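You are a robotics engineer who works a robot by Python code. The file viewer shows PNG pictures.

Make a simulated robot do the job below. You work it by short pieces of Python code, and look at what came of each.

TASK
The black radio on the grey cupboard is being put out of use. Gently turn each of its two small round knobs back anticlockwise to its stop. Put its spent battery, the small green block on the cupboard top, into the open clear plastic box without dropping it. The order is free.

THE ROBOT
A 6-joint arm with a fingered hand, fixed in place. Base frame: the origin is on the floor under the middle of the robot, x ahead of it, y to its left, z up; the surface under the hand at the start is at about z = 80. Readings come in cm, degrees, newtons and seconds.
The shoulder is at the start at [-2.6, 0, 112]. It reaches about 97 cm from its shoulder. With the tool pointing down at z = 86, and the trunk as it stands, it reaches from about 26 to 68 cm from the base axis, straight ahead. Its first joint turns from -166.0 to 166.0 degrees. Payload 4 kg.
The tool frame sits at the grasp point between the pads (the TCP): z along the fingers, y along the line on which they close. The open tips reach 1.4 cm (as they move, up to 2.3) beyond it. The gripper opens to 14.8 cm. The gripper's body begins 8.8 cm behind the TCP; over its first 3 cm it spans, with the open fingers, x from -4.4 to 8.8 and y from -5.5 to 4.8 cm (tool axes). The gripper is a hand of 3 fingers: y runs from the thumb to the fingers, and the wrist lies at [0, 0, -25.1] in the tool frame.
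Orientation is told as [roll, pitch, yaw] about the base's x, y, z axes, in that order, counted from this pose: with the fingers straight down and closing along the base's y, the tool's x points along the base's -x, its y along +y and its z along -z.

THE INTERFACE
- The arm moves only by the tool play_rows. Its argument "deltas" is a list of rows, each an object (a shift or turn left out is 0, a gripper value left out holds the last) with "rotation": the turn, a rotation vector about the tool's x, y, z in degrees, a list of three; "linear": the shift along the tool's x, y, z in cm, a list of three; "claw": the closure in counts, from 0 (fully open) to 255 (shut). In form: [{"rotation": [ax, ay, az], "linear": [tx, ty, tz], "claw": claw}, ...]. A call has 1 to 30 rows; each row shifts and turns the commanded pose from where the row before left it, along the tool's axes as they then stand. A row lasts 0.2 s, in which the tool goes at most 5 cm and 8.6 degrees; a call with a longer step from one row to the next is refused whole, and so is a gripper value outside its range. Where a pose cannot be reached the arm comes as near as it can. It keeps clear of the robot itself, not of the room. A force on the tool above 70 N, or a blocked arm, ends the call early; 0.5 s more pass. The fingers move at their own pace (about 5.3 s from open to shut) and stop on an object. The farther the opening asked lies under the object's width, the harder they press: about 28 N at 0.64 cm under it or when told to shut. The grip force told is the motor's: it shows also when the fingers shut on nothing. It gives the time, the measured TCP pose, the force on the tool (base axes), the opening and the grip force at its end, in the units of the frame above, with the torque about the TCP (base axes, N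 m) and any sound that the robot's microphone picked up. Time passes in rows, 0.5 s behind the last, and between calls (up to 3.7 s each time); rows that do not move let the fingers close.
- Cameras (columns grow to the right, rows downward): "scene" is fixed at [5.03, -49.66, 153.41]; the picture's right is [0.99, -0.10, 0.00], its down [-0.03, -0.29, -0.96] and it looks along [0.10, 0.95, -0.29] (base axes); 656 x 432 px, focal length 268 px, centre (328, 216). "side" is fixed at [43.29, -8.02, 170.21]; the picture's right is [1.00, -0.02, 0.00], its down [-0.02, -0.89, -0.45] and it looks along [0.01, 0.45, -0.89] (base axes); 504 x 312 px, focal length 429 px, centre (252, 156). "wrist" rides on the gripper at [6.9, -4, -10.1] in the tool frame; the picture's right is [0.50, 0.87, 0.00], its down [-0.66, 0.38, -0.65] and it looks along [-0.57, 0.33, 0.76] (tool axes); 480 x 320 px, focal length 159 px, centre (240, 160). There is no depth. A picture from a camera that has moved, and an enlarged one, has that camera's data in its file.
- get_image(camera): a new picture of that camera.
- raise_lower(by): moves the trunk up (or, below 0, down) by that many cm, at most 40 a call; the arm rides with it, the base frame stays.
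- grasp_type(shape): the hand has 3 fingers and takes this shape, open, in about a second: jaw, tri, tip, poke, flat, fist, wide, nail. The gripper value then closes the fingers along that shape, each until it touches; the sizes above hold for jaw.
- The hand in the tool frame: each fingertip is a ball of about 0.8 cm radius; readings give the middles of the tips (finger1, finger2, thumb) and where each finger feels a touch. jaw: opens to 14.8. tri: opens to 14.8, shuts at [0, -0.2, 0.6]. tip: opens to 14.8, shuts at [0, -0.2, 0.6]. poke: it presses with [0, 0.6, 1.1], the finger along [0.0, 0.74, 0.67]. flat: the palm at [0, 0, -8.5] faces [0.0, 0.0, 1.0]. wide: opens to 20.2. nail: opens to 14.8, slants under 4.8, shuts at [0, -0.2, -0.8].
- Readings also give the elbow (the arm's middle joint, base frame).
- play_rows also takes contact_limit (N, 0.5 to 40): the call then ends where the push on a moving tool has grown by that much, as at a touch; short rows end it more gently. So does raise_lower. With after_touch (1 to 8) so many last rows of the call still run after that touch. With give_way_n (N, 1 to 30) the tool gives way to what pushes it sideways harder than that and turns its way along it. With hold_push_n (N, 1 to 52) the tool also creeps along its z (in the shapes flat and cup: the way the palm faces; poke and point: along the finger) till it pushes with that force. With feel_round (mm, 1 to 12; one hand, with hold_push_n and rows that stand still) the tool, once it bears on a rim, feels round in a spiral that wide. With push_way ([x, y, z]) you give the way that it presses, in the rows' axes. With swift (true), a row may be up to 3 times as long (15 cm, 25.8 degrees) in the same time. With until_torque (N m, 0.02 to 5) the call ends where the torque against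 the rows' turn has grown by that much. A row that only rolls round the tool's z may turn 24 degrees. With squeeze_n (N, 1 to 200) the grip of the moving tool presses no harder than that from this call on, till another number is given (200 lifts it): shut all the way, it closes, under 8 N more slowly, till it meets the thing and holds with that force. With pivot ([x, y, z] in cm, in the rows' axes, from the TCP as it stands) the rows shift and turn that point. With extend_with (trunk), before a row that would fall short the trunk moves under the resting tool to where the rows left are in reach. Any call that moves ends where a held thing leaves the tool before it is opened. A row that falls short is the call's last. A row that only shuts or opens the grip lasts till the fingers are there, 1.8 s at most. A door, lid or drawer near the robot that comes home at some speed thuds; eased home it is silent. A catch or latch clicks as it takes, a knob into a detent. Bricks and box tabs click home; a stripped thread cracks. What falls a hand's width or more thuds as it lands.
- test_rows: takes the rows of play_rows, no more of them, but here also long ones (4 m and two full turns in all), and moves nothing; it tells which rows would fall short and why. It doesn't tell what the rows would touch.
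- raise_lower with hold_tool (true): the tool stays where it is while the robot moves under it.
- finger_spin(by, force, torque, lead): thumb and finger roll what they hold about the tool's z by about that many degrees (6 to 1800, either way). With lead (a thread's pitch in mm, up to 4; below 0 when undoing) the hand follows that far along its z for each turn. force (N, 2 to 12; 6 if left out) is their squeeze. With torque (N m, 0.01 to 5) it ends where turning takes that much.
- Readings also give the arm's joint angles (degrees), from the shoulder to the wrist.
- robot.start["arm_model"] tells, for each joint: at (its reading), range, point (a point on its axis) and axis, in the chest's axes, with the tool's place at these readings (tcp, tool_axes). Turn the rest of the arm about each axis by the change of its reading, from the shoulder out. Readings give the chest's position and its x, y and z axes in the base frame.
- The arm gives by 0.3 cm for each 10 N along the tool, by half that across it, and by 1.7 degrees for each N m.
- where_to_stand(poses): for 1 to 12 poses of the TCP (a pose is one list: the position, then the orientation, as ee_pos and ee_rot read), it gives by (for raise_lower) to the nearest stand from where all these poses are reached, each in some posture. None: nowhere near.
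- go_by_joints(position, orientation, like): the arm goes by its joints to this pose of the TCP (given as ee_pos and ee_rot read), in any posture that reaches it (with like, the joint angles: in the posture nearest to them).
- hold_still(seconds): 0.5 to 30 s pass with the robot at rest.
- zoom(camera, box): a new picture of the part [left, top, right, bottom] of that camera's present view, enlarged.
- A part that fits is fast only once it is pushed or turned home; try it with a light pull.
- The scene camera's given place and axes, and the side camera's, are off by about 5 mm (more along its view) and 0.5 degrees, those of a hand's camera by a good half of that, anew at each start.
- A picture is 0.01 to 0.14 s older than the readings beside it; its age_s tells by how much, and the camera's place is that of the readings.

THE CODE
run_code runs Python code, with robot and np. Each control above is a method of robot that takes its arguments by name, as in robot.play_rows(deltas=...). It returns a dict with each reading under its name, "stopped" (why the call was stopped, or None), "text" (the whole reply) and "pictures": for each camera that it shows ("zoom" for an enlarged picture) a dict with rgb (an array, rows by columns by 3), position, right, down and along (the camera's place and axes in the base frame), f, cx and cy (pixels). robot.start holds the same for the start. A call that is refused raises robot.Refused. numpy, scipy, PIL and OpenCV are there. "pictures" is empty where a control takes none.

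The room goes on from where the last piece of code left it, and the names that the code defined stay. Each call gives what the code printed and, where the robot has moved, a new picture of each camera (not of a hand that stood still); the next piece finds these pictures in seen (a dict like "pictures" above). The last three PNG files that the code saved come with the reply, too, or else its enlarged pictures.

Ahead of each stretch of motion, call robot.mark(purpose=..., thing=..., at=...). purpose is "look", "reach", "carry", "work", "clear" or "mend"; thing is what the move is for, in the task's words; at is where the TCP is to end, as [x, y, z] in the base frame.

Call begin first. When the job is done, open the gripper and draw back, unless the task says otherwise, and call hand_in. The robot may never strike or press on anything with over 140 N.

Request:
begin()

```text
The code runs in /workdir/runs/start0.
clock: 0.0
ee_pos: [52.18, -6.25, 108.86]
ee_rot: [0.1, 0.0, 0.0]
contact_force: [0.7, 0.0, -0.2]
wrist_torque: [0.03, -0.01, -0.01]
gripper_width: 14.77
grasp_force: 0.0
shape: jaw
fingertips: [[7.06, 4.07, 0.61], [-7.11, 4.06, 0.62], [0.06, -8.23, 0.6]]
joint angles: [7.0, 21.2, 0.0, 82.0, 1.0, 68.9, -97.3]
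elbow: [18.93, -2.1, 142.97]
trunk travel left (down, up): [-27.0, 4.7]
chest position: [-5.53, 0.02, 112.4]
chest axes: [[0.9905, 0.0, -0.1377], [0.0, 1.0, 0.0], [0.1377, 0.0, 0.9905]]
at 0 s; pictures: scene, wrist, side
```

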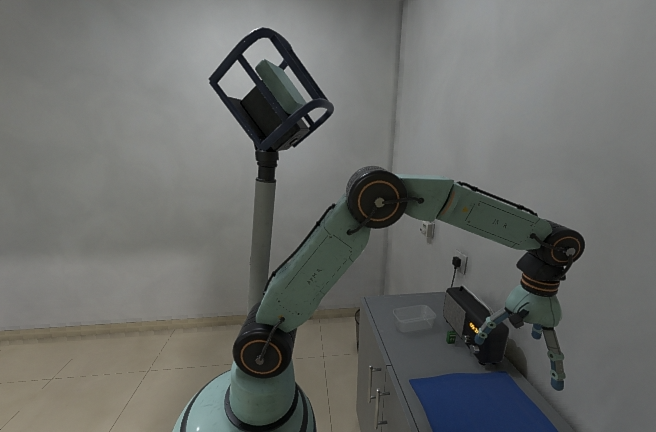

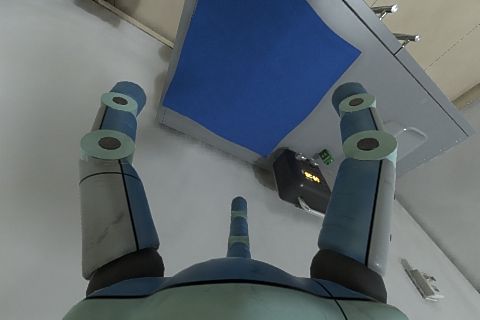

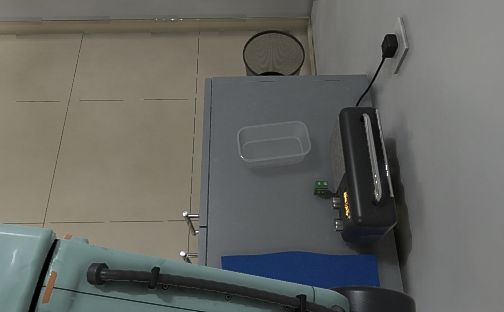

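```python
import json
from PIL import Image
print(robot.start.keys())
print(robot.start['arm_model'])
for k,v in robot.start['pictures'].items():
    print(k,{a:b for a,b in v.items() if a!='rgb'})
z1=robot.zoom(camera='side',box=[300,160,400,250])
z2=robot.zoom(camera='scene',box=[425,275,525,375])
z3=robot.zoom(camera='wrist',box=[260,130,360,230])
for z in (z1,z2,z3):
    print({a:(b if a!='rgb' else b.shape) for a,b in z['pictures']['zoom'].items()})
```

```text
dict_keys(['stopped', 'text', 'clock', 'ee_pos', 'ee_rot', 'contact_force', 'wrist_torque', 'gripper_width', 'grasp_force', 'shape', 'fingertips', 'joint angles', 'elbow', 'trunk travel left (down, up)', 'chest position', 'chest axes', 'pictures', 'arm_model'])
{'at': [6.98, 21.19, 0.0, 81.98, 1.03, 68.95, -97.28], 'range': [[-164.0, 164.0], [-84.0, 118.0], [0.0, 0.0], [2.0, 147.0], [-164.0, 164.0], [-115.0, 115.0], [-172.0, 172.0]], 'point': [[3.0, 0.0, -16.75], [3.0, 0.0, 0.0], [7.03, -0.49, 10.47], [19.95, -2.07, 33.54], [31.5, -3.49, 34.72], [54.21, -6.27, 29.36], [55.18, -6.27, 22.43]], 'axis': [[0.0, 0.0, -1.0], [0.1215, 0.9926, 0.0], [0.0, 0.0, 0.0], [0.1215, 0.9926, 0.0], [0.9665, -0.1183, -0.2278], [0.1256, 0.9919, 0.0175], [0.1382, 0.0, -0.9904]], 'slides': [False, False, False, False, False, False, False], 'tcp': [57.68, -6.27, 4.54], 'tool_axes': [[-0.9904, 0.0001, -0.1382], [0.0001, 1.0, 0.0], [0.1382, 0.0, -0.9904]]}
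scene {'position': array([  5.03, -49.66, 153.41]), 'right': array([ 0.9945, -0.105 ,  0.    ]), 'down': array([-0.0307, -0.2907, -0.9563]), 'along': array([ 0.1004,  0.951 , -0.2923]), 'f': 267.9, 'cx': 328.0, 'cy': 216.0, 'age_s': 0.068}
wrist {'position': array([ 45.34, -10.18, 119.13]), 'right': array([-0.4996,  0.8662, -0.0019]), 'down': array([0.6549, 0.3793, 0.6538]), 'along': array([ 0.567 ,  0.3254, -0.7567]), 'f': 158.8, 'cx': 240.0, 'cy': 160.0, 'age_s': 0.07}
side {'position': array([ 43.29,  -8.02, 170.21]), 'right': array([ 0.9998, -0.021 ,  0.    ]), 'down': array([-0.0187, -0.8926, -0.4505]), 'along': array([ 0.0094,  0.4504, -0.8928]), 'f': 428.6, 'cx': 252.0, 'cy': 156.0, 'age_s': 0.09}
{'position': array([ 43.29,  -8.02, 170.21]), 'right': array([ 0.9998, -0.021 ,  0.    ]), 'down': array([-0.0187, -0.8926, -0.4505]), 'along': array([ 0.0094,  0.4504, -0.8928]), 'f': 1485.8, 'cx': -87.7, 'cy': -13.9, 'age_s': 0.09, 'rgb': (312, 504, 3)}
{'position': array([  5.03, -49.66, 153.41]), 'right': array([ 0.9945, -0.105 ,  0.    ]), 'down': array([-0.0307, -0.2907, -0.9563]), 'along': array([ 0.1004,  0.951 , -0.2923]), 'f': 1157.2, 'cx': -307.0, 'cy': -254.9, 'age_s': 0.068, 'rgb': (432, 656, 3)}
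{'position': array([ 45.34, -10.18, 119.13]), 'right': array([-0.4996,  0.8662, -0.0019]), 'down': array([0.6549, 0.3793, 0.6538]), 'along': array([ 0.567 ,  0.3254, -0.7567]), 'f': 508.1, 'cx': 16.0, 'cy': 96.0, 'age_s': 0.07, 'rgb': (320, 480, 3)}
at 0 s; pictures: 002_zoom.png, 003_zoom.png, 004_zoom.png
```

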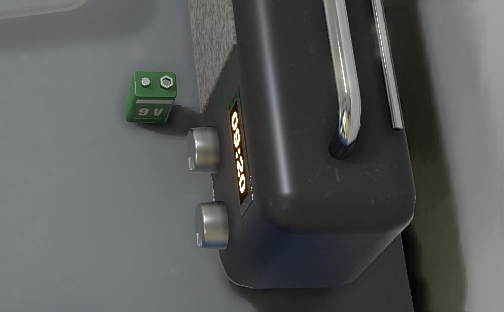

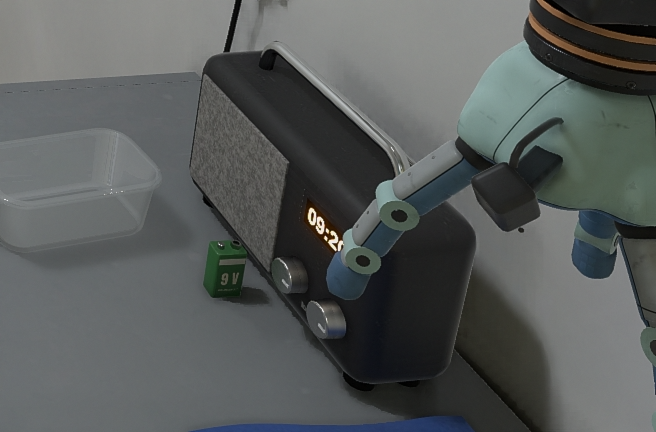

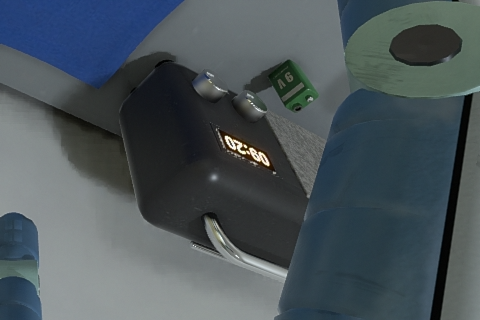

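```python
def Z(cam,box):
    return robot.zoom(camera=cam,box=box)['pictures']['zoom']
def save(p,name,s=2):
    im=Image.fromarray(p['rgb'] if isinstance(p,dict) else p)
    im=im.resize((int(im.width*s),int(im.height*s)),Image.LANCZOS); im.save(name)
a=Z('side',[290,175,386,235]); b=Z('scene',[430,315,515,371]); c=Z('wrist',[280,135,352,183])
save(a,'a.png');save(b,'b.png');save(c,'c.png')
for z in (a,b,c): print({k:(v if k!='rgb' else v.shape) for k,v in z.items()})
```

```text
{'position': array([ 43.29,  -8.02, 170.21]), 'right': array([ 0.9998, -0.021 ,  0.    ]), 'down': array([-0.0187, -0.8926, -0.4505]), 'along': array([ 0.0094,  0.4504, -0.8928]), 'f': 2228.8, 'cx': -195.2, 'cy': -98.8, 'age_s': 0.09, 'rgb': (312, 504, 3)}
{'position': array([  5.03, -49.66, 153.41]), 'right': array([ 0.9945, -0.105 ,  0.    ]), 'down': array([-0.0307, -0.2907, -0.9563]), 'along': array([ 0.1004,  0.951 , -0.2923]), 'f': 2066.4, 'cx': -786.7, 'cy': -763.7, 'age_s': 0.068, 'rgb': (432, 656, 3)}
{'position': array([ 45.34, -10.18, 119.13]), 'right': array([-0.4996,  0.8662, -0.0019]), 'down': array([0.6549, 0.3793, 0.6538]), 'along': array([ 0.567 ,  0.3254, -0.7567]), 'f': 1058.6, 'cx': -266.7, 'cy': 166.7, 'age_s': 0.07, 'rgb': (320, 480, 3)}
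at 0 s; pictures: a.png, b.png, c.png
```

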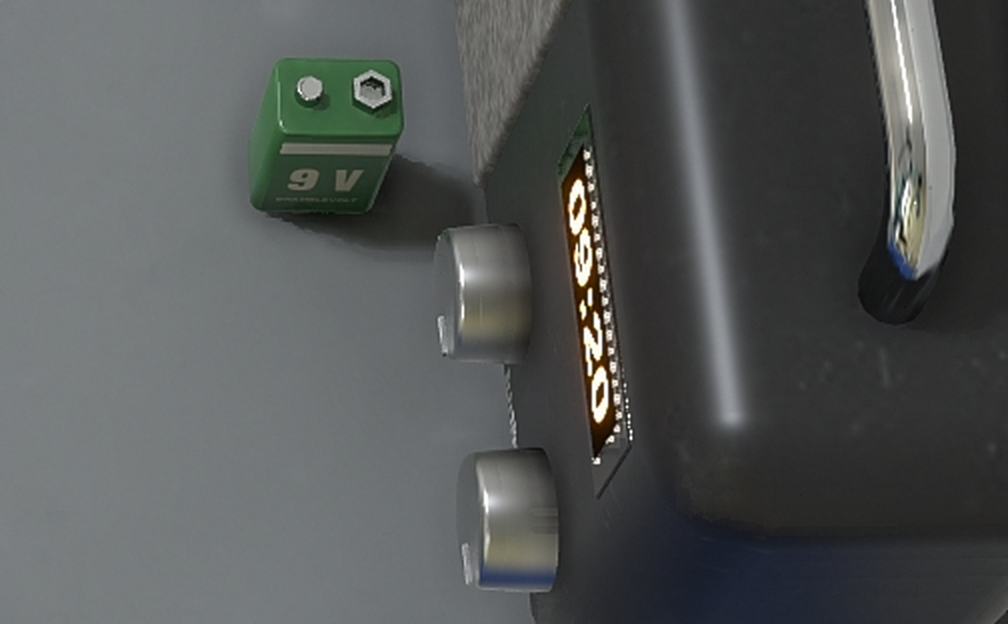

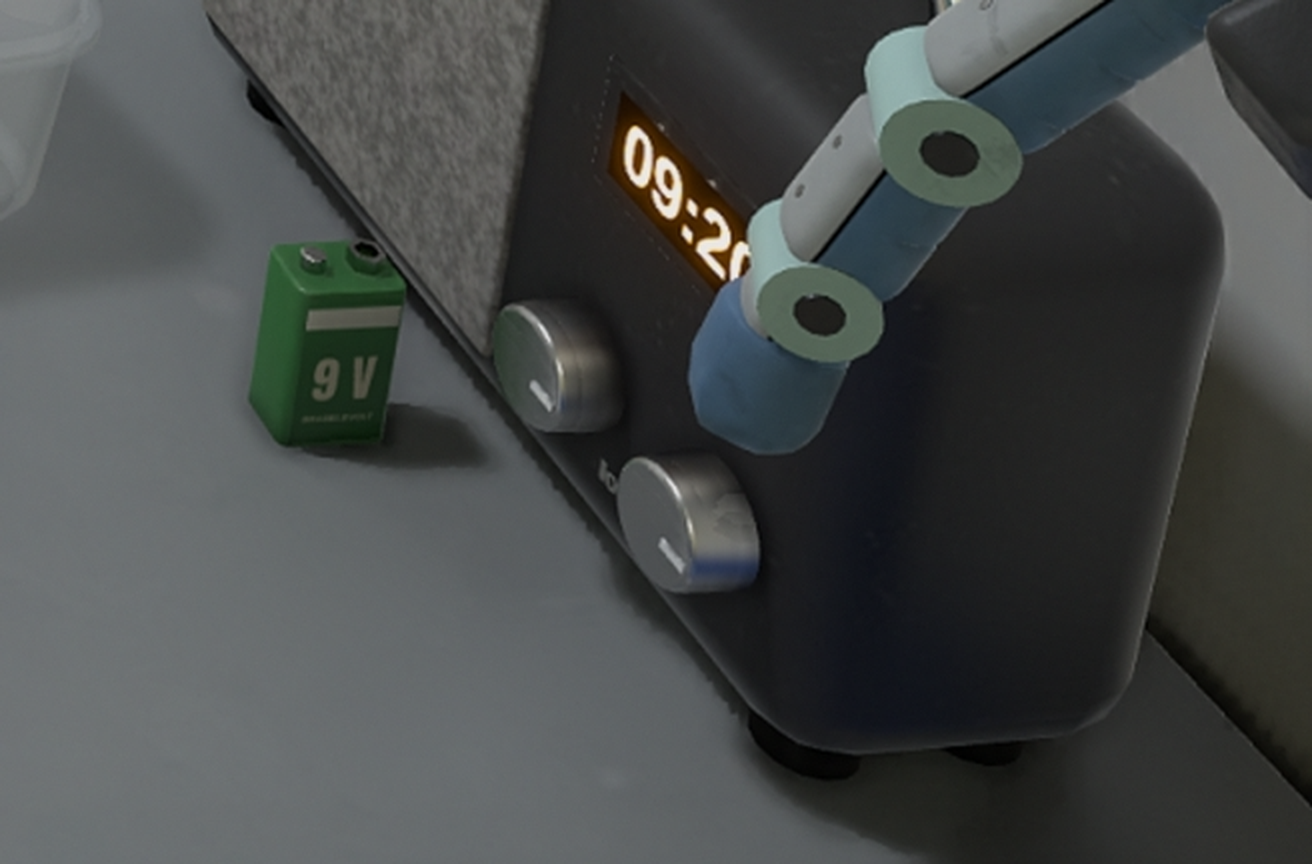

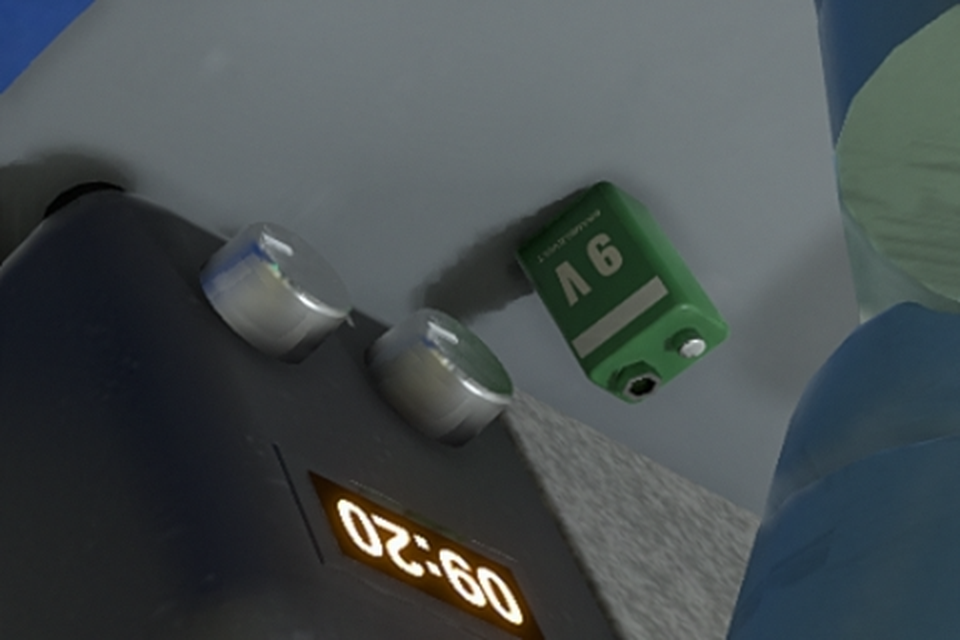

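```python
def ray(p,u,v,s=1):
    u=(u+0.5)/s-0.5 if False else u/s; v=v/s
    d=p['along']+p['right']*(u-p['cx'])/p['f']+p['down']*(v-p['cy'])/p['f']
    return np.array(p['position'],float),d/np.linalg.norm(d)
def tri(rs,w=None):
    A=np.zeros((3,3));B=np.zeros(3)
    for i,(o,d) in enumerate(rs):
        M=(np.eye(3)-np.outer(d,d))*(1 if w is None else w[i]);A+=M;B+=M@o
    x=np.linalg.solve(A,B)
    return x.round(2),[round(float(np.linalg.norm(np.cross(x-o,d))),2) for o,d in rs]
def proj(p,x,s=1):
    d=np.array(x)-p['position'];z=d@p['along']
    return np.array([p['cx']+p['f']*(d@p['right'])/z,p['cy']+p['f']*(d@p['down'])/z])*s
def onz(r,z):
    o,d=r;return (o+d*(z-o[2])/d[2]).round(2)
pts={'t_small':[(310,88),(313,256),(692,347)],'t_big':[(372,89),(366,249),(641,385)],
'b_bl':[(256,210),(285,444),(603,183)],'b_br':[(368,212),(383,441),(518,252)],
'A':[(470,520),(655,524),(299,270)],'B':[(448,294),(528,367),(466,356)],
'Amark':[(467,565),(671,555),(277,244)],'Bmark':[(443,336),(541,394),(443,333)],
'disp0':[(577,207),(637,157),(506,598)]}
for k,v in pts.items():
    rs=[ray(p,*uv,2) for p,uv in zip((a,b,c),v)]
    print(k,tri(rs,[1,1,4]),tri(rs[:2])[0],tri([rs[0],rs[2]])[0],tri(rs[1:])[0])
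a2=Z('side',[220,95,410,215]); b2=Z('scene',[370,280,510,372]); c2=Z('wrist',[360,100,456,164])
save(a2,'a.png');save(b2,'b.png');save(c2,'c.png')
```

```text
t_small (array([58.62, 28.4 , 83.82]), [0.2, 0.91, 0.21]) [59.27 28.86 82.47] [58.64 28.51 83.94] [58.1  26.97 84.65]
t_big (array([59.94, 28.34, 83.85]), [0.17, 0.84, 0.2]) [60.55 28.74 82.65] [59.95 28.46 83.94] [59.37 26.88 84.76]
b_bl (array([57.99, 27.55, 79.1 ]), [0.21, 0.94, 0.23]) [58.65 27.93 77.78] [58.   27.63 79.27] [57.65 26.4  79.78]
b_br (array([60.47, 27.51, 79.01]), [0.18, 0.96, 0.24]) [61.15 27.86 77.69] [60.46 27.55 79.22] [60.07 26.34 79.72]
A (array([61.05, 18.87, 84.37]), [0.04, 0.78, 0.19]) [61.43 18.94 83.51] [60.92 18.8  84.72] [61.12 18.6  84.26]
B (array([60.94, 23.54, 84.58]), [0.11, 0.87, 0.21]) [61.52 23.8  83.43] [60.9  23.55 84.81] [60.56 22.51 85.14]
Amark (array([60.8 , 17.98, 84.36]), [0.06, 0.76, 0.2]) [61.24 18.02 83.53] [60.71 17.92 84.67] [60.8  17.61 84.39]
Bmark (array([60.75, 22.67, 84.53]), [0.11, 0.81, 0.2]) [61.29 22.89 83.48] [60.71 22.68 84.75] [60.43 21.78 85.01]
disp0 (array([62.24, 22.93, 90.82]), [0.16, 0.92, 0.22]) [62.92 23.32 89.49] [62.24 22.97 91.02] [61.24 21.02 92.02]
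at 0 s; pictures: a.png, b.png, c.png
```

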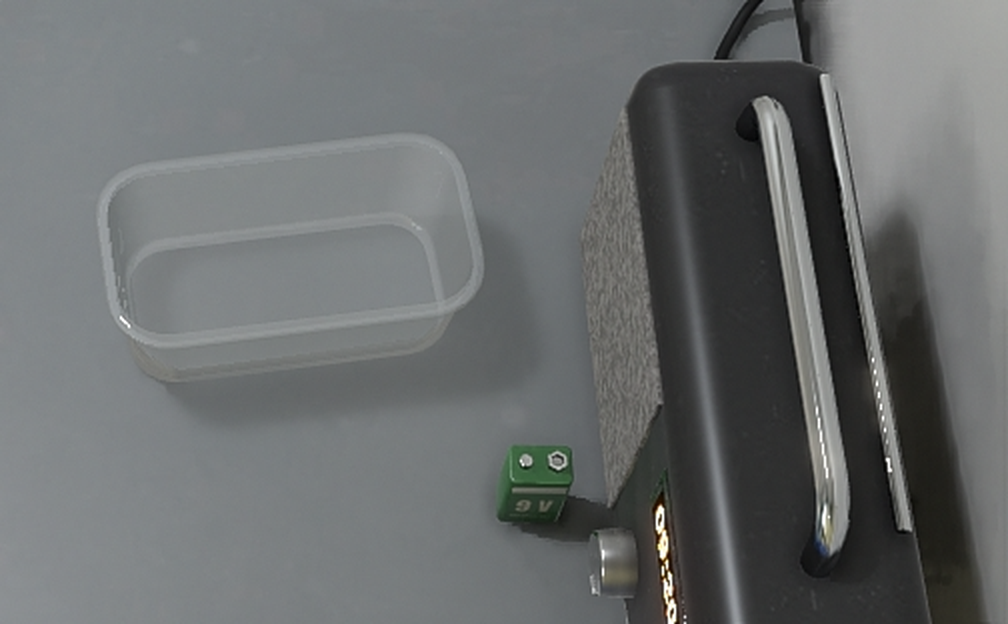

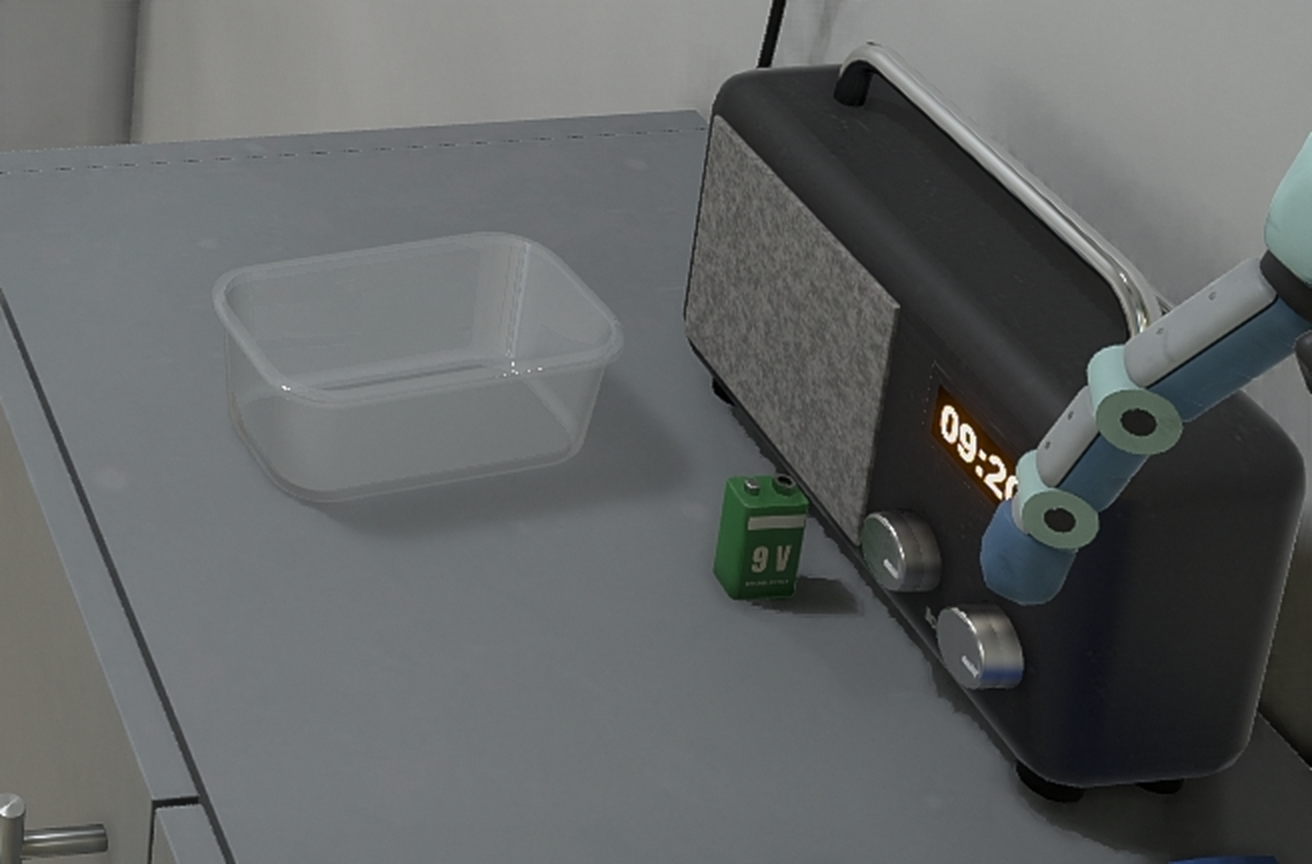

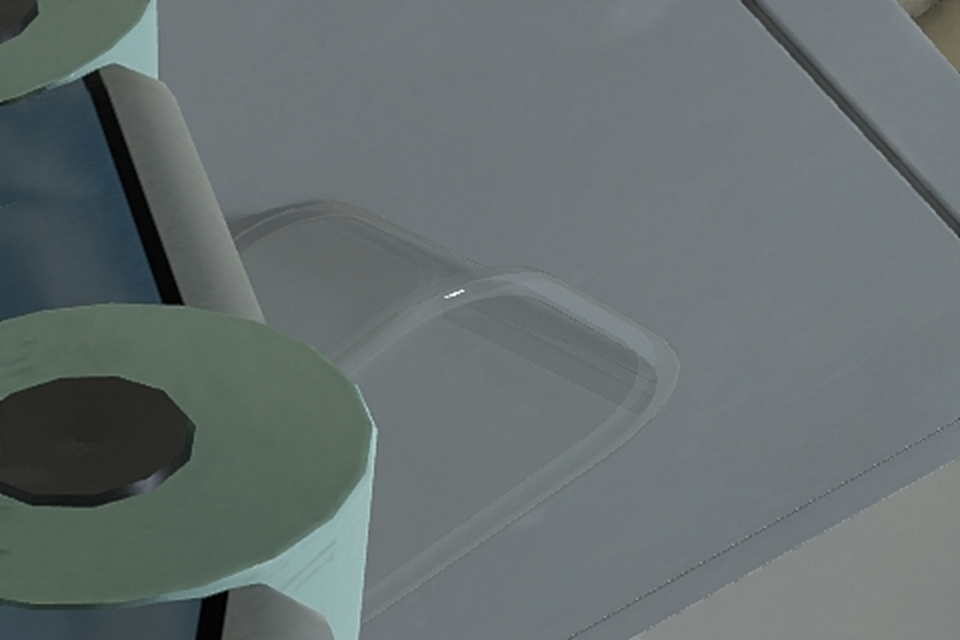

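```python
h1=Z('scene',[440,215,620,400]); h2=robot.get_image(camera='wrist')['pictures']['wrist']; h3=robot.get_image(camera='side')['pictures']['side']
save(h1,'a.png');save(h2,'b.png');save(h3,'c.png')
from scipy.spatial.transform import Rotation as Rot
R0=np.diag([-1.,1,-1])
def Rof(rpy): return Rot.from_euler('xyz',rpy,degrees=True).as_matrix()@R0
def rpyof(R): return Rot.from_matrix(R@R0.T).as_euler('xyz',degrees=True)
S=robot.start
R=Rof(S['ee_rot']);P=np.array(S['ee_pos'])
for t in S['fingertips']:
    w=P+R@np.array(t);print(w,proj(h1,w,2),proj(h2,w,2),proj(b,w,2))
print(proj(h1,P+R@np.array([0,0,-25.1]),2),proj(h1,P+R@np.array([6.9,-4,-10.1]),2))
```

```text
[ 45.12        -2.17894155 108.25710442] [479.80685551 569.07893266] [689.46510026 194.8749798 ] [737.81919461 337.41097755]
[ 59.29        -2.18892408 108.24708698] [740.64356781 548.26258235] [479.54469533 405.59034611] [1599.51860674  268.64214254]
[ 52.12       -14.47894027 108.24563686] [830.36509462 771.89920535] [269.17963672 191.95115408] [1895.92238453 1007.44744673]
[805.43237072 114.68565659] [650.80390259 496.12654851]
at 0 s; pictures: a.png, b.png, c.png
```

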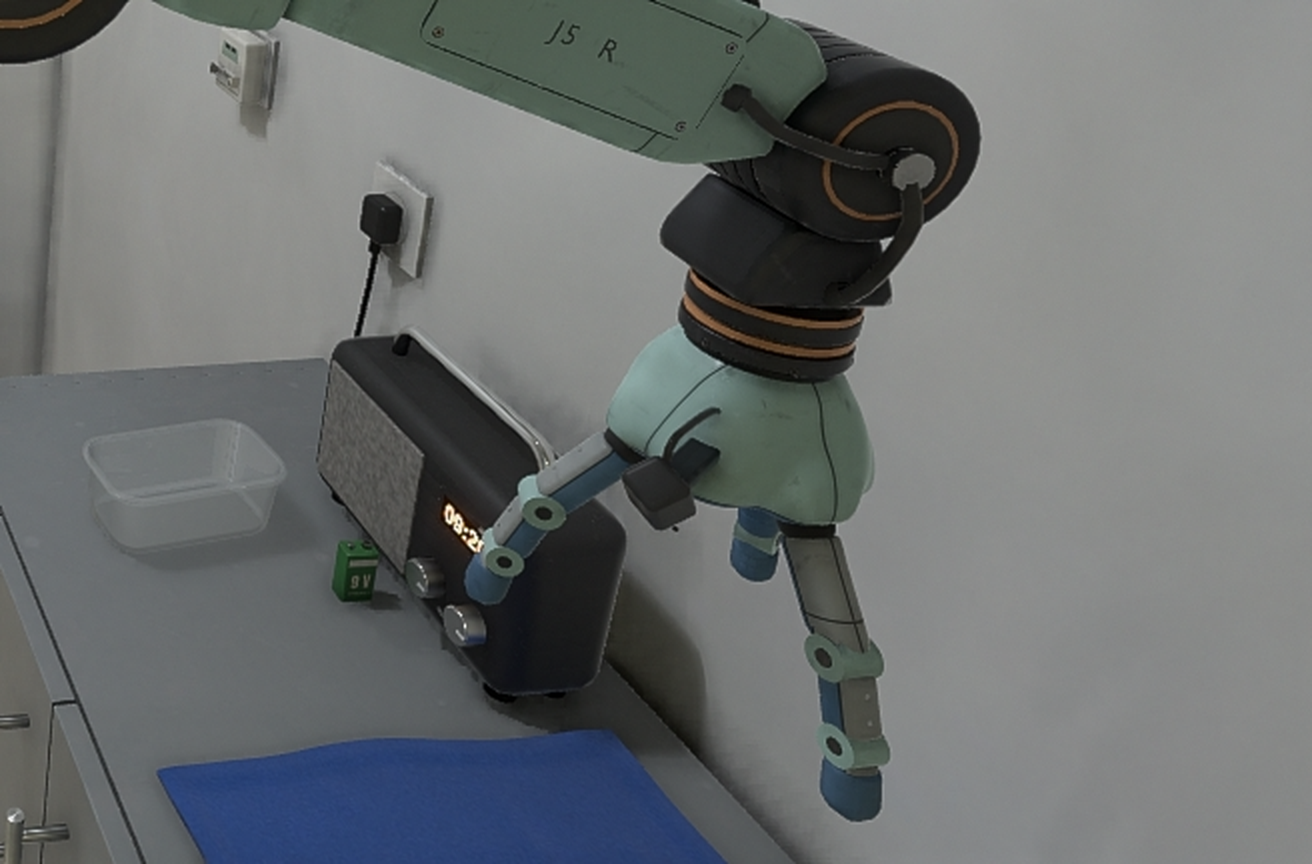

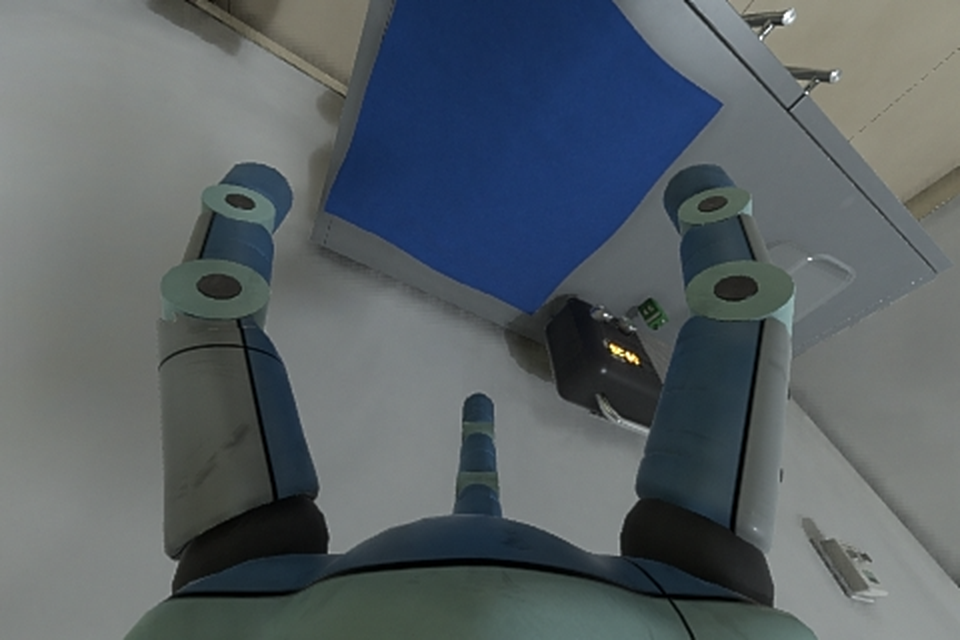

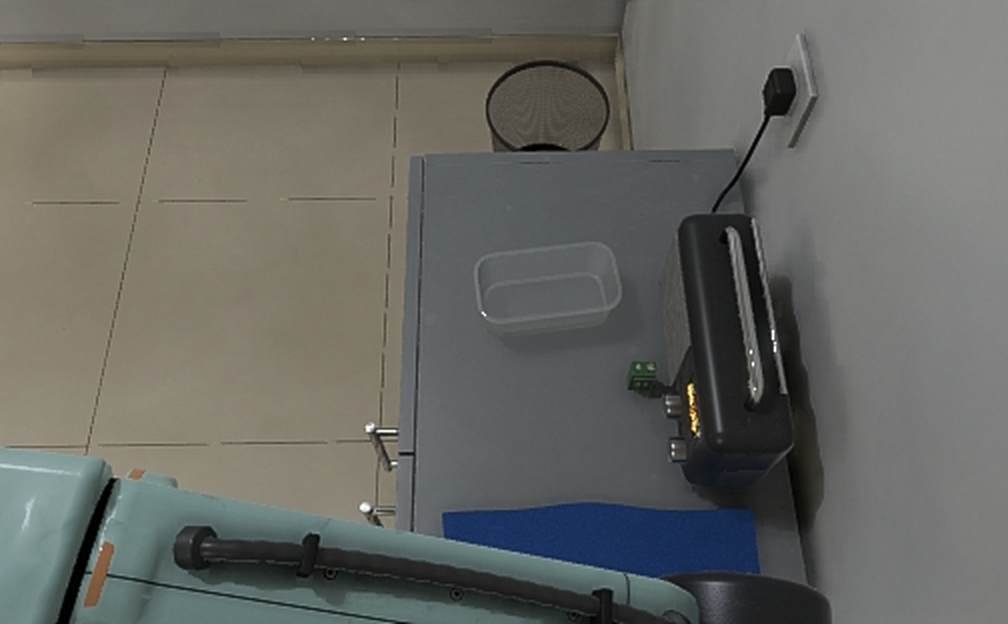

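```python
a3=Z('side',[170,195,290,270]); b3=Z('scene',[350,350,470,429]); c3=Z('wrist',[330,0,426,64])
save(a3,'a.png');save(b3,'b.png');save(c3,'c.png')
```

```text
at 0 s; pictures: a.png, b.png, c.png
```

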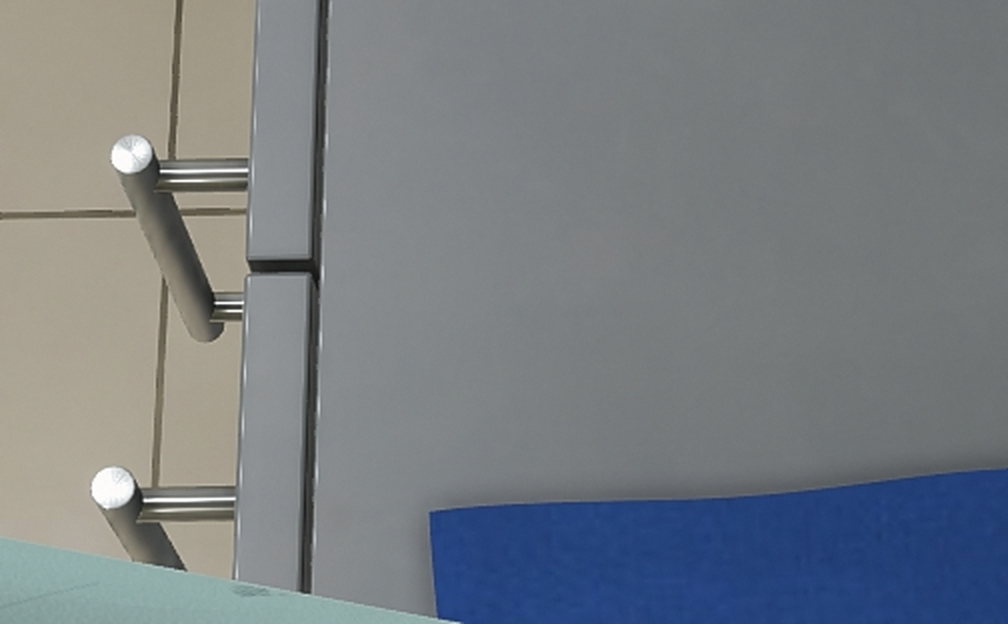

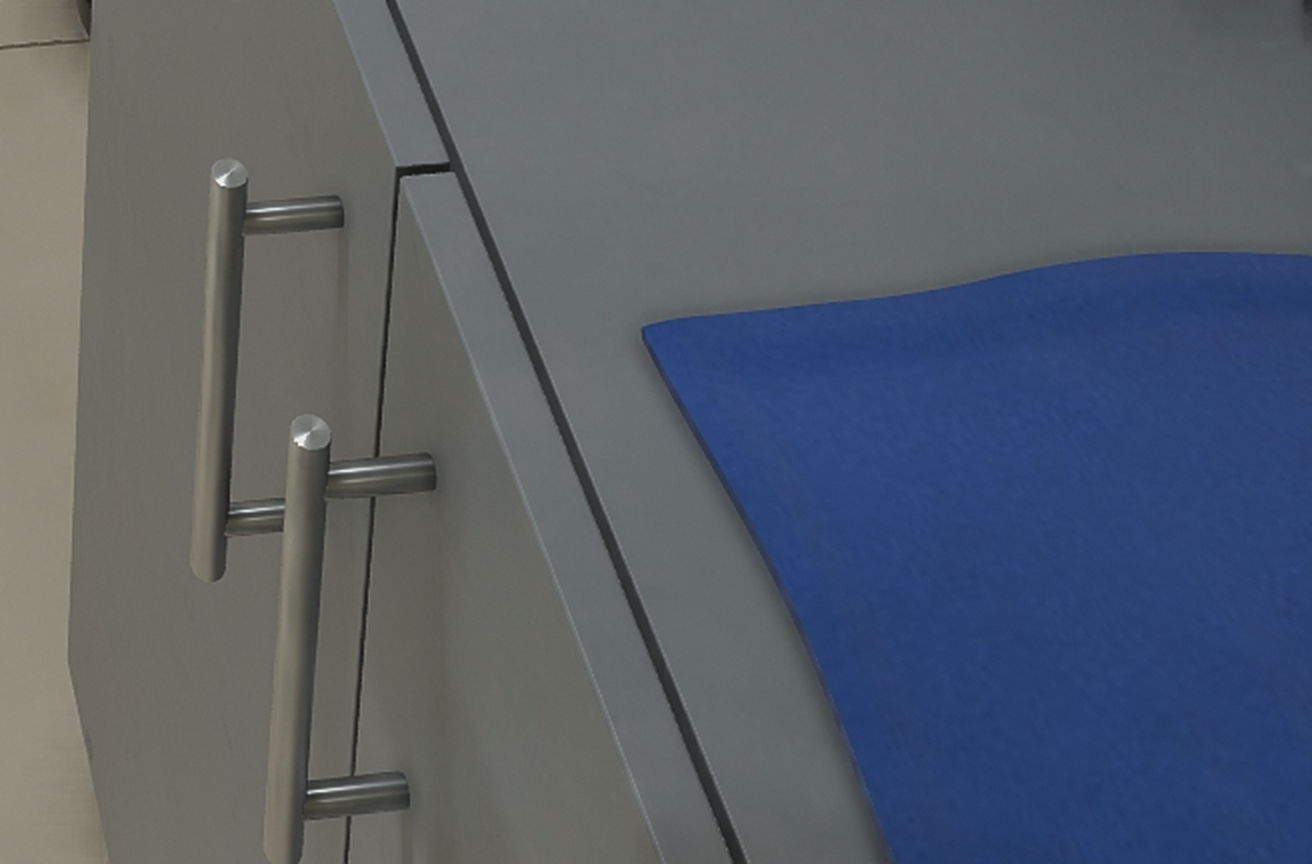

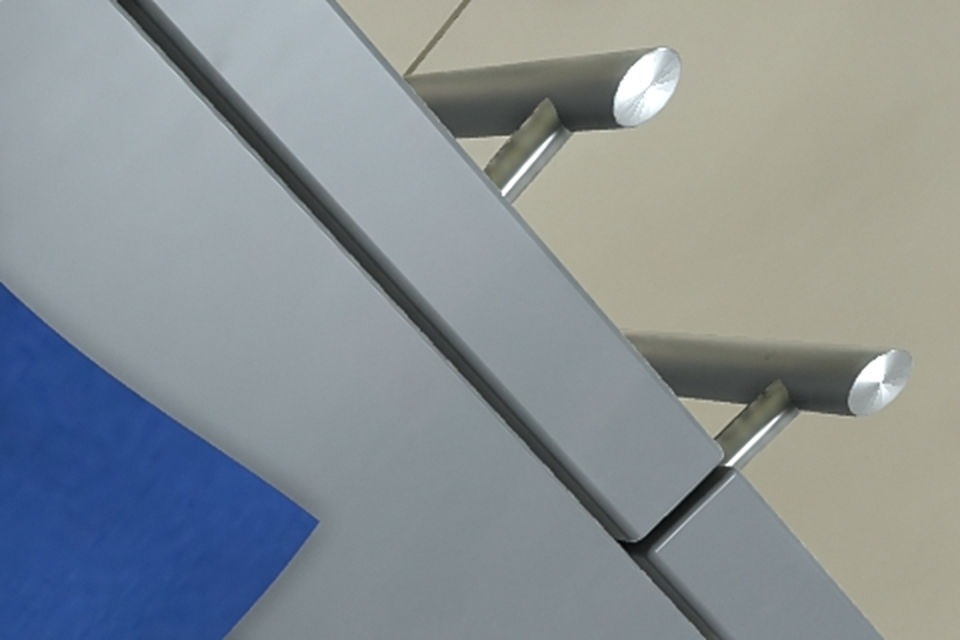

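```python
a4=Z('side',[180,55,276,115]); b4=Z('scene',[340,270,440,336]); c4=Z('wrist',[384,100,480,164])
save(a4,'a.png');save(b4,'b.png');save(c4,'c.png')
```

```text
at 0 s; pictures: a.png, b.png, c.png
```

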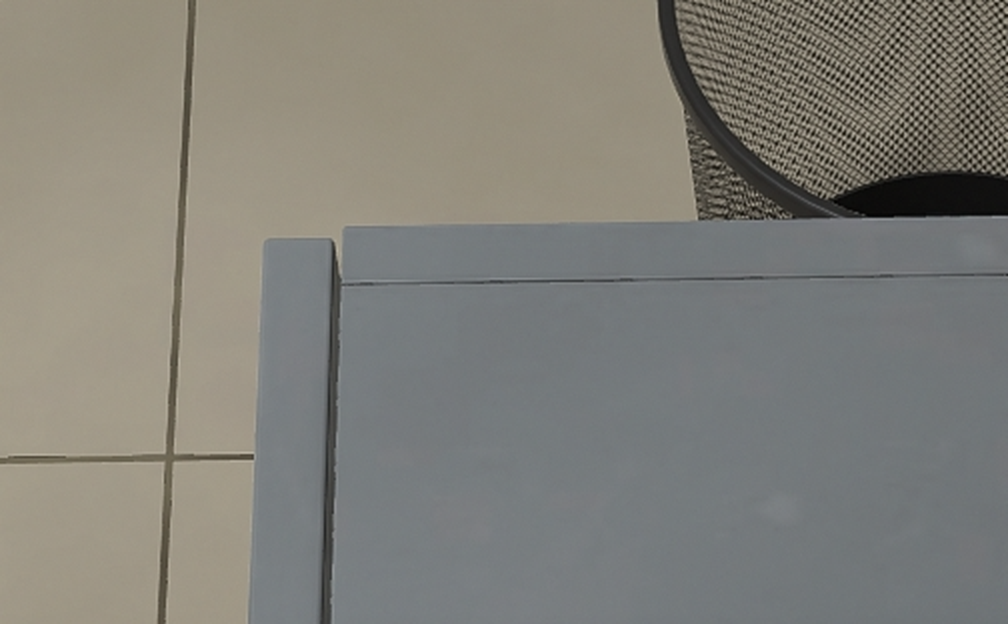

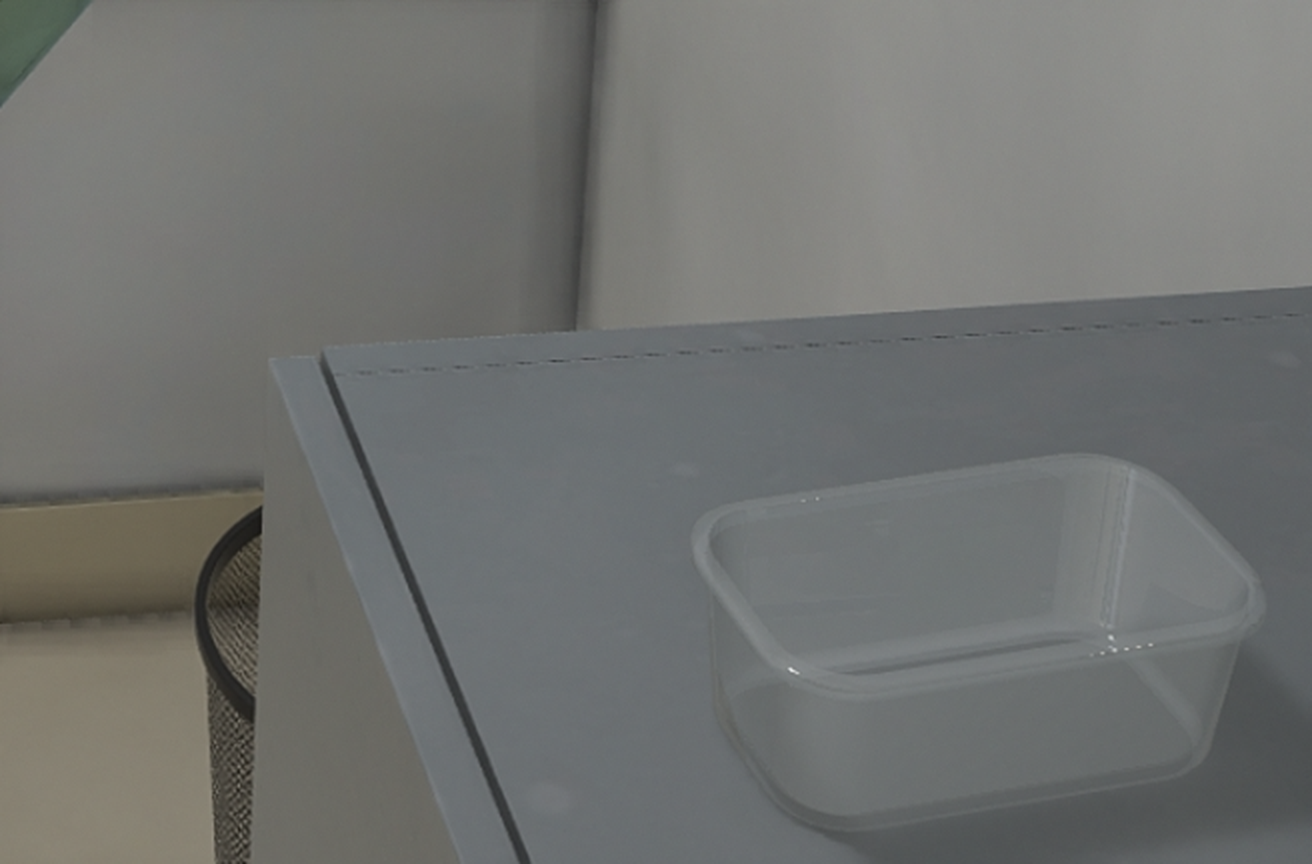

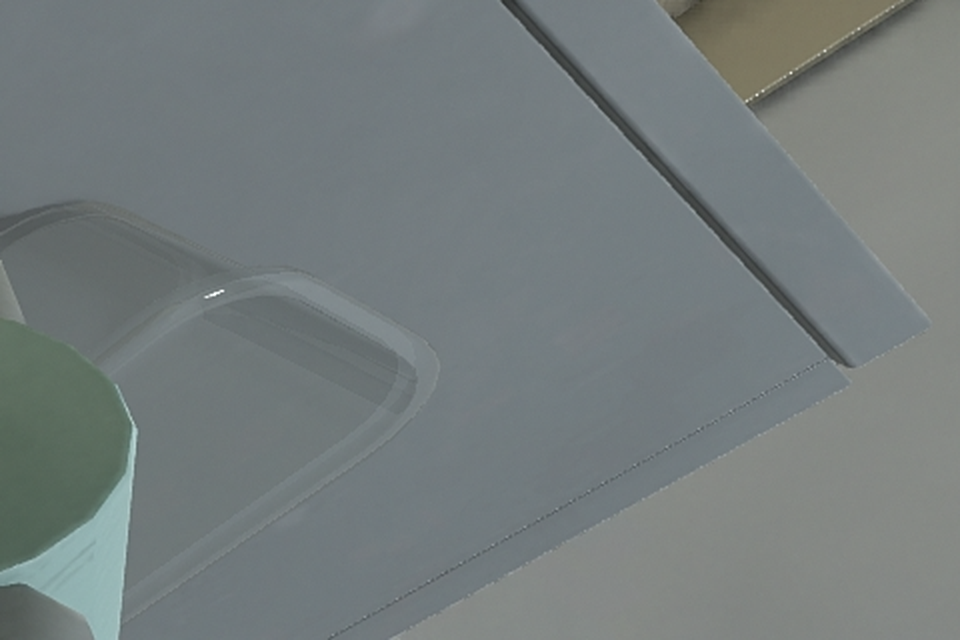

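```python
from scipy.optimize import least_squares
for p in (a,a2,a3,a4,h3): p['cam']='side'
for p in (b,b2,b3,b4,h1): p['cam']='scene'
for p in (c,c2,c3,c4,h2): p['cam']='wrist'
def Z(cam,box):
    p=robot.zoom(camera=cam,box=box)['pictures']['zoom'];p['cam']=cam;return p
OBS=[]  # name,pic,u,v,sigma(px in 2x)
def add(n,pics,uvs,sg=3):
    for p,uv in zip(pics,uvs): OBS.append((n,p,uv[0],uv[1],sg))
for k,v in pts.items(): add(k,(a,b,c),v,3 if k[0]=='t' else 5)
add('h1',(a3,b3,c3),[(131,154),(229,173),(880,383)])
add('h2',(a3,b3,c3),[(113,487),(310,432),(647,87)])
add('cloth',(a3,b3,c3),[(430,512),(642,328),(320,521)])
add('dgap',(a3,b3,c3),[(245,273),(400,177),(725,457)],4)
add('corner',(a4,b4,c4),[(343,227),(323,347),(850,383)])
add('dcorner',(a4,b4,c4),[(264,240),(270,359),(931,324)])
add('spot',(a,b,c),[(0,0),(610,776),(213,62)][0:],6); OBS[:]=[o for o in OBS if not(o[0]=='spot' and o[1] is a)]
KNOWN={}
for i,(t,uv) in enumerate(zip(S['fingertips'],[(488,580),(754,559),(851,791)])):
    KNOWN['f%d'%i]=P+R@np.array(t); add('f%d'%i,[h1],[uv],5)
add('f1',[h2],[(479,409)],3)
CAMS=['side','scene','wrist']
def corr(p,th):
    i=CAMS.index(p['cam']);t=th[6*i:6*i+6]
    C=np.stack([p['right'],p['down'],p['along']],1)
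    C2=C@Rot.from_rotvec(np.radians(t[3:])).as_matrix()
    q=dict(p);q['position']=p['position']+C@t[:3];q['right'],q['down'],q['along']=C2.T
    return q
TAB=['b_bl','b_br','corner','spot']
def BA(extra=None,verbose=True):
    global TH,X
    names=sorted({o[0] for o in OBS if o[0] not in KNOWN})
    x0=np.concatenate([np.zeros(18),[79.5]]+[tri([ray(o[1],o[2],o[3],2) for o in OBS if o[0]==n])[0] for n in names])
    sg=np.array([.5,.5,.8,.5,.5,.5]*2+[.3,.3,.4,.3,.3,.3])
    def f(x):
        th=x[:18];Xs=dict(KNOWN);Xs.update({n:x[19+3*i:22+3*i] for i,n in enumerate(names)})
        r=list(th/sg)
        for n,p,u,v,s in OBS: r+=list((proj(corr(p,th),Xs[n],2)-[u,v])/s)
        r+=[(Xs[n][2]-x[18])/0.1 for n in TAB]+[(x[18]-80)/1.0]
        if extra: r+=extra(Xs,x[18])
        return np.array(r)
    s=least_squares(f,x0,loss='soft_l1',f_scale=2)
    cov=np.sqrt(np.diag(np.linalg.inv(s.jac.T@s.jac)))
    TH=s.x[:18];X={n:s.x[19+3*i:22+3*i] for i,n in enumerate(names)}
    if verbose:
        print(TH.reshape(3,6).round(2),'table',s.x[18].round(2),cov[18].round(2),'cost',s.cost)
        for i,n in enumerate(names): print(n,X[n].round(2),cov[19+3*i:22+3*i].round(2))
        rr=s.fun[18:18+2*len(OBS)].reshape(-1,2)
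        for o,r in zip(OBS,rr):
            if np.abs(r).max()>1.8: print('res',o[0],o[1]['cam'],(r*o[4]).round(1))
BA()
```

```text
[[-0.13 -0.01  0.24 -0.29 -0.18 -0.01]
 [-0.02 -0.06  0.47  0.41 -0.02  0.17]
 [-0.   -0.19  0.13 -0.01  0.07  0.01]] table 79.82 0.47 cost 4.039774439870397
A [60.39 18.19 85.28] [0.34 0.41 0.44]
Amark [60.17 17.3  85.3 ] [0.34 0.41 0.44]
B [60.4  22.89 85.3 ] [0.35 0.46 0.45]
Bmark [60.19 22.02 85.31] [0.34 0.45 0.45]
b_bl [57.55 26.9  79.83] [0.34 0.48 0.47]
b_br [59.96 26.8  79.82] [0.35 0.48 0.48]
cloth [36.84 13.41 80.25] [0.25 0.37 0.44]
corner [34.02 60.13 79.81] [0.34 0.79 0.48]
dcorner [32.01 59.97 79.54] [0.34 0.79 0.5 ]
dgap [31.9  19.96 79.46] [0.26 0.43 0.46]
disp0 [61.77 22.42 91.26] [0.34 0.44 0.39]
h1 [28.03 24.8  75.12] [0.28 0.47 0.49]
h2 [28.   15.47 75.09] [0.27 0.4  0.49]
spot [59.48 16.96 79.81] [0.35 0.41 0.48]
t_big [59.45 27.7  84.52] [0.34 0.48 0.43]
t_small [58.17 27.79 84.43] [0.33 0.48 0.43]
at 0 s; pictures: none, as the robot has not moved
```

```python
def cr(p,u,v): return ray(corr(p,TH),u,v,2)
T=79.85
print('grille TR',tri([cr(a2,661,405),cr(b2,899,305)]),'TL',tri([cr(a2,627,107),cr(b2,717,116)]))
print('grille BR',tri([cr(a2,609,508),cr(b2,860,547)]),'BL',tri([cr(a2,582,232),cr(b2,685,320)]))
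print('handle far',tri([cr(a2,766,103),cr(b2,868,48)]))
# box: rim outer outline in side & scene for several heights
rs=[(98,205),(108,300),(165,348),(300,334),(440,316),(484,270),(466,175),(410,133),(270,147),(140,165)]
rb=[(213,293),(250,365),(320,404),(450,386),(590,365),(623,335),(570,275),(495,232),(370,248),(240,268)]
import cv2
for z in (84,85,85.5,86,87):
    A_=np.array([onz(cr(a2,*q),z)[:2] for q in rs],np.float32);B_=np.array([onz(cr(b2,*q),z)[:2] for q in rb],np.float32)
    print(z,cv2.minAreaRect(A_),cv2.minAreaRect(B_))
bs=[(125,275),(135,350),(175,382),(300,368),(420,352),(447,320),(437,240),(400,212),(270,226),(160,238)]
print(cv2.minAreaRect(np.array([onz(cr(a2,*q),T+.2)[:2] for q in bs],np.float32)))
print('bat top',[onz(cr(a,*q),84.25) for q in [(277,58),(401,60),(404,137),(279,136)]])
print('knob A',[onz(cr(a,*q),85.3) for q in [(463,453),(535,448),(478,589),(551,590)]])
print('knob B',[onz(cr(a,*q),85.3) for q in [(442,229),(512,224),(452,360),(522,362)]])
```

```text
grille TR (array([61.81, 26.09, 93.59]), [0.01, 0.01]) TL (array([62.05, 39.42, 93.25]), [0.0, 0.0])
grille BR (array([61.86, 26.25, 82.51]), [0.12, 0.12]) BL (array([61.79, 39.21, 83.19]), [0.03, 0.03])
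handle far (array([66.19, 36.42, 98.1 ]), [0.1, 0.1])
84 ((48.796546936035156, 38.71601104736328), (16.44664764404297, 9.396035194396973), 5.417015552520752) ((49.4849967956543, 39.92818832397461), (16.605913162231445, 9.389007568359375), 4.925503730773926)
85 ((48.73647689819336, 38.171382904052734), (16.259010314941406, 9.285568237304688), 5.392742156982422) ((48.841026306152344, 38.63822937011719), (16.37012481689453, 9.250992774963379), 4.896419525146484)
85.5 ((48.701080322265625, 37.90100860595703), (16.169187545776367, 9.225862503051758), 5.427271842956543) ((48.52135467529297, 37.99816131591797), (16.244401931762695, 9.19233512878418), 4.842418193817139)
86 ((48.6666145324707, 37.62567901611328), (16.0777530670166, 9.176106452941895), 5.45346212387085) ((48.201107025146484, 37.35321044921875), (16.12433624267578, 9.121749877929688), 4.882781505584717)
87 ((48.60067367553711, 37.08990478515625), (15.87780475616455, 9.06466293334961), 5.396977424621582) ((47.55702209472656, 36.06255340576172), (15.8928804397583, 8.981586456298828), 4.957108974456787)
((48.84003448486328, 37.89326095581055), (14.39930534362793, 7.310182094573975), 5.822198390960693)
bat top [array([57.57, 28.56, 84.25]), array([60.15, 28.46, 84.25]), array([60.05, 26.73, 84.25]), array([57.46, 26.8 , 84.25])]
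knob A [array([60.34, 19.56, 85.3 ]), array([61.77, 19.64, 85.3 ]), array([60.34, 16.8 , 85.3 ]), array([61.76, 16.75, 85.3 ])]
knob B [array([60.41, 24.29, 85.3 ]), array([61.84, 24.37, 85.3 ]), array([60.32, 21.5 , 85.3 ]), array([61.72, 21.43, 85.3 ])]
at 0 s; pictures: none, as the robot has not moved
```

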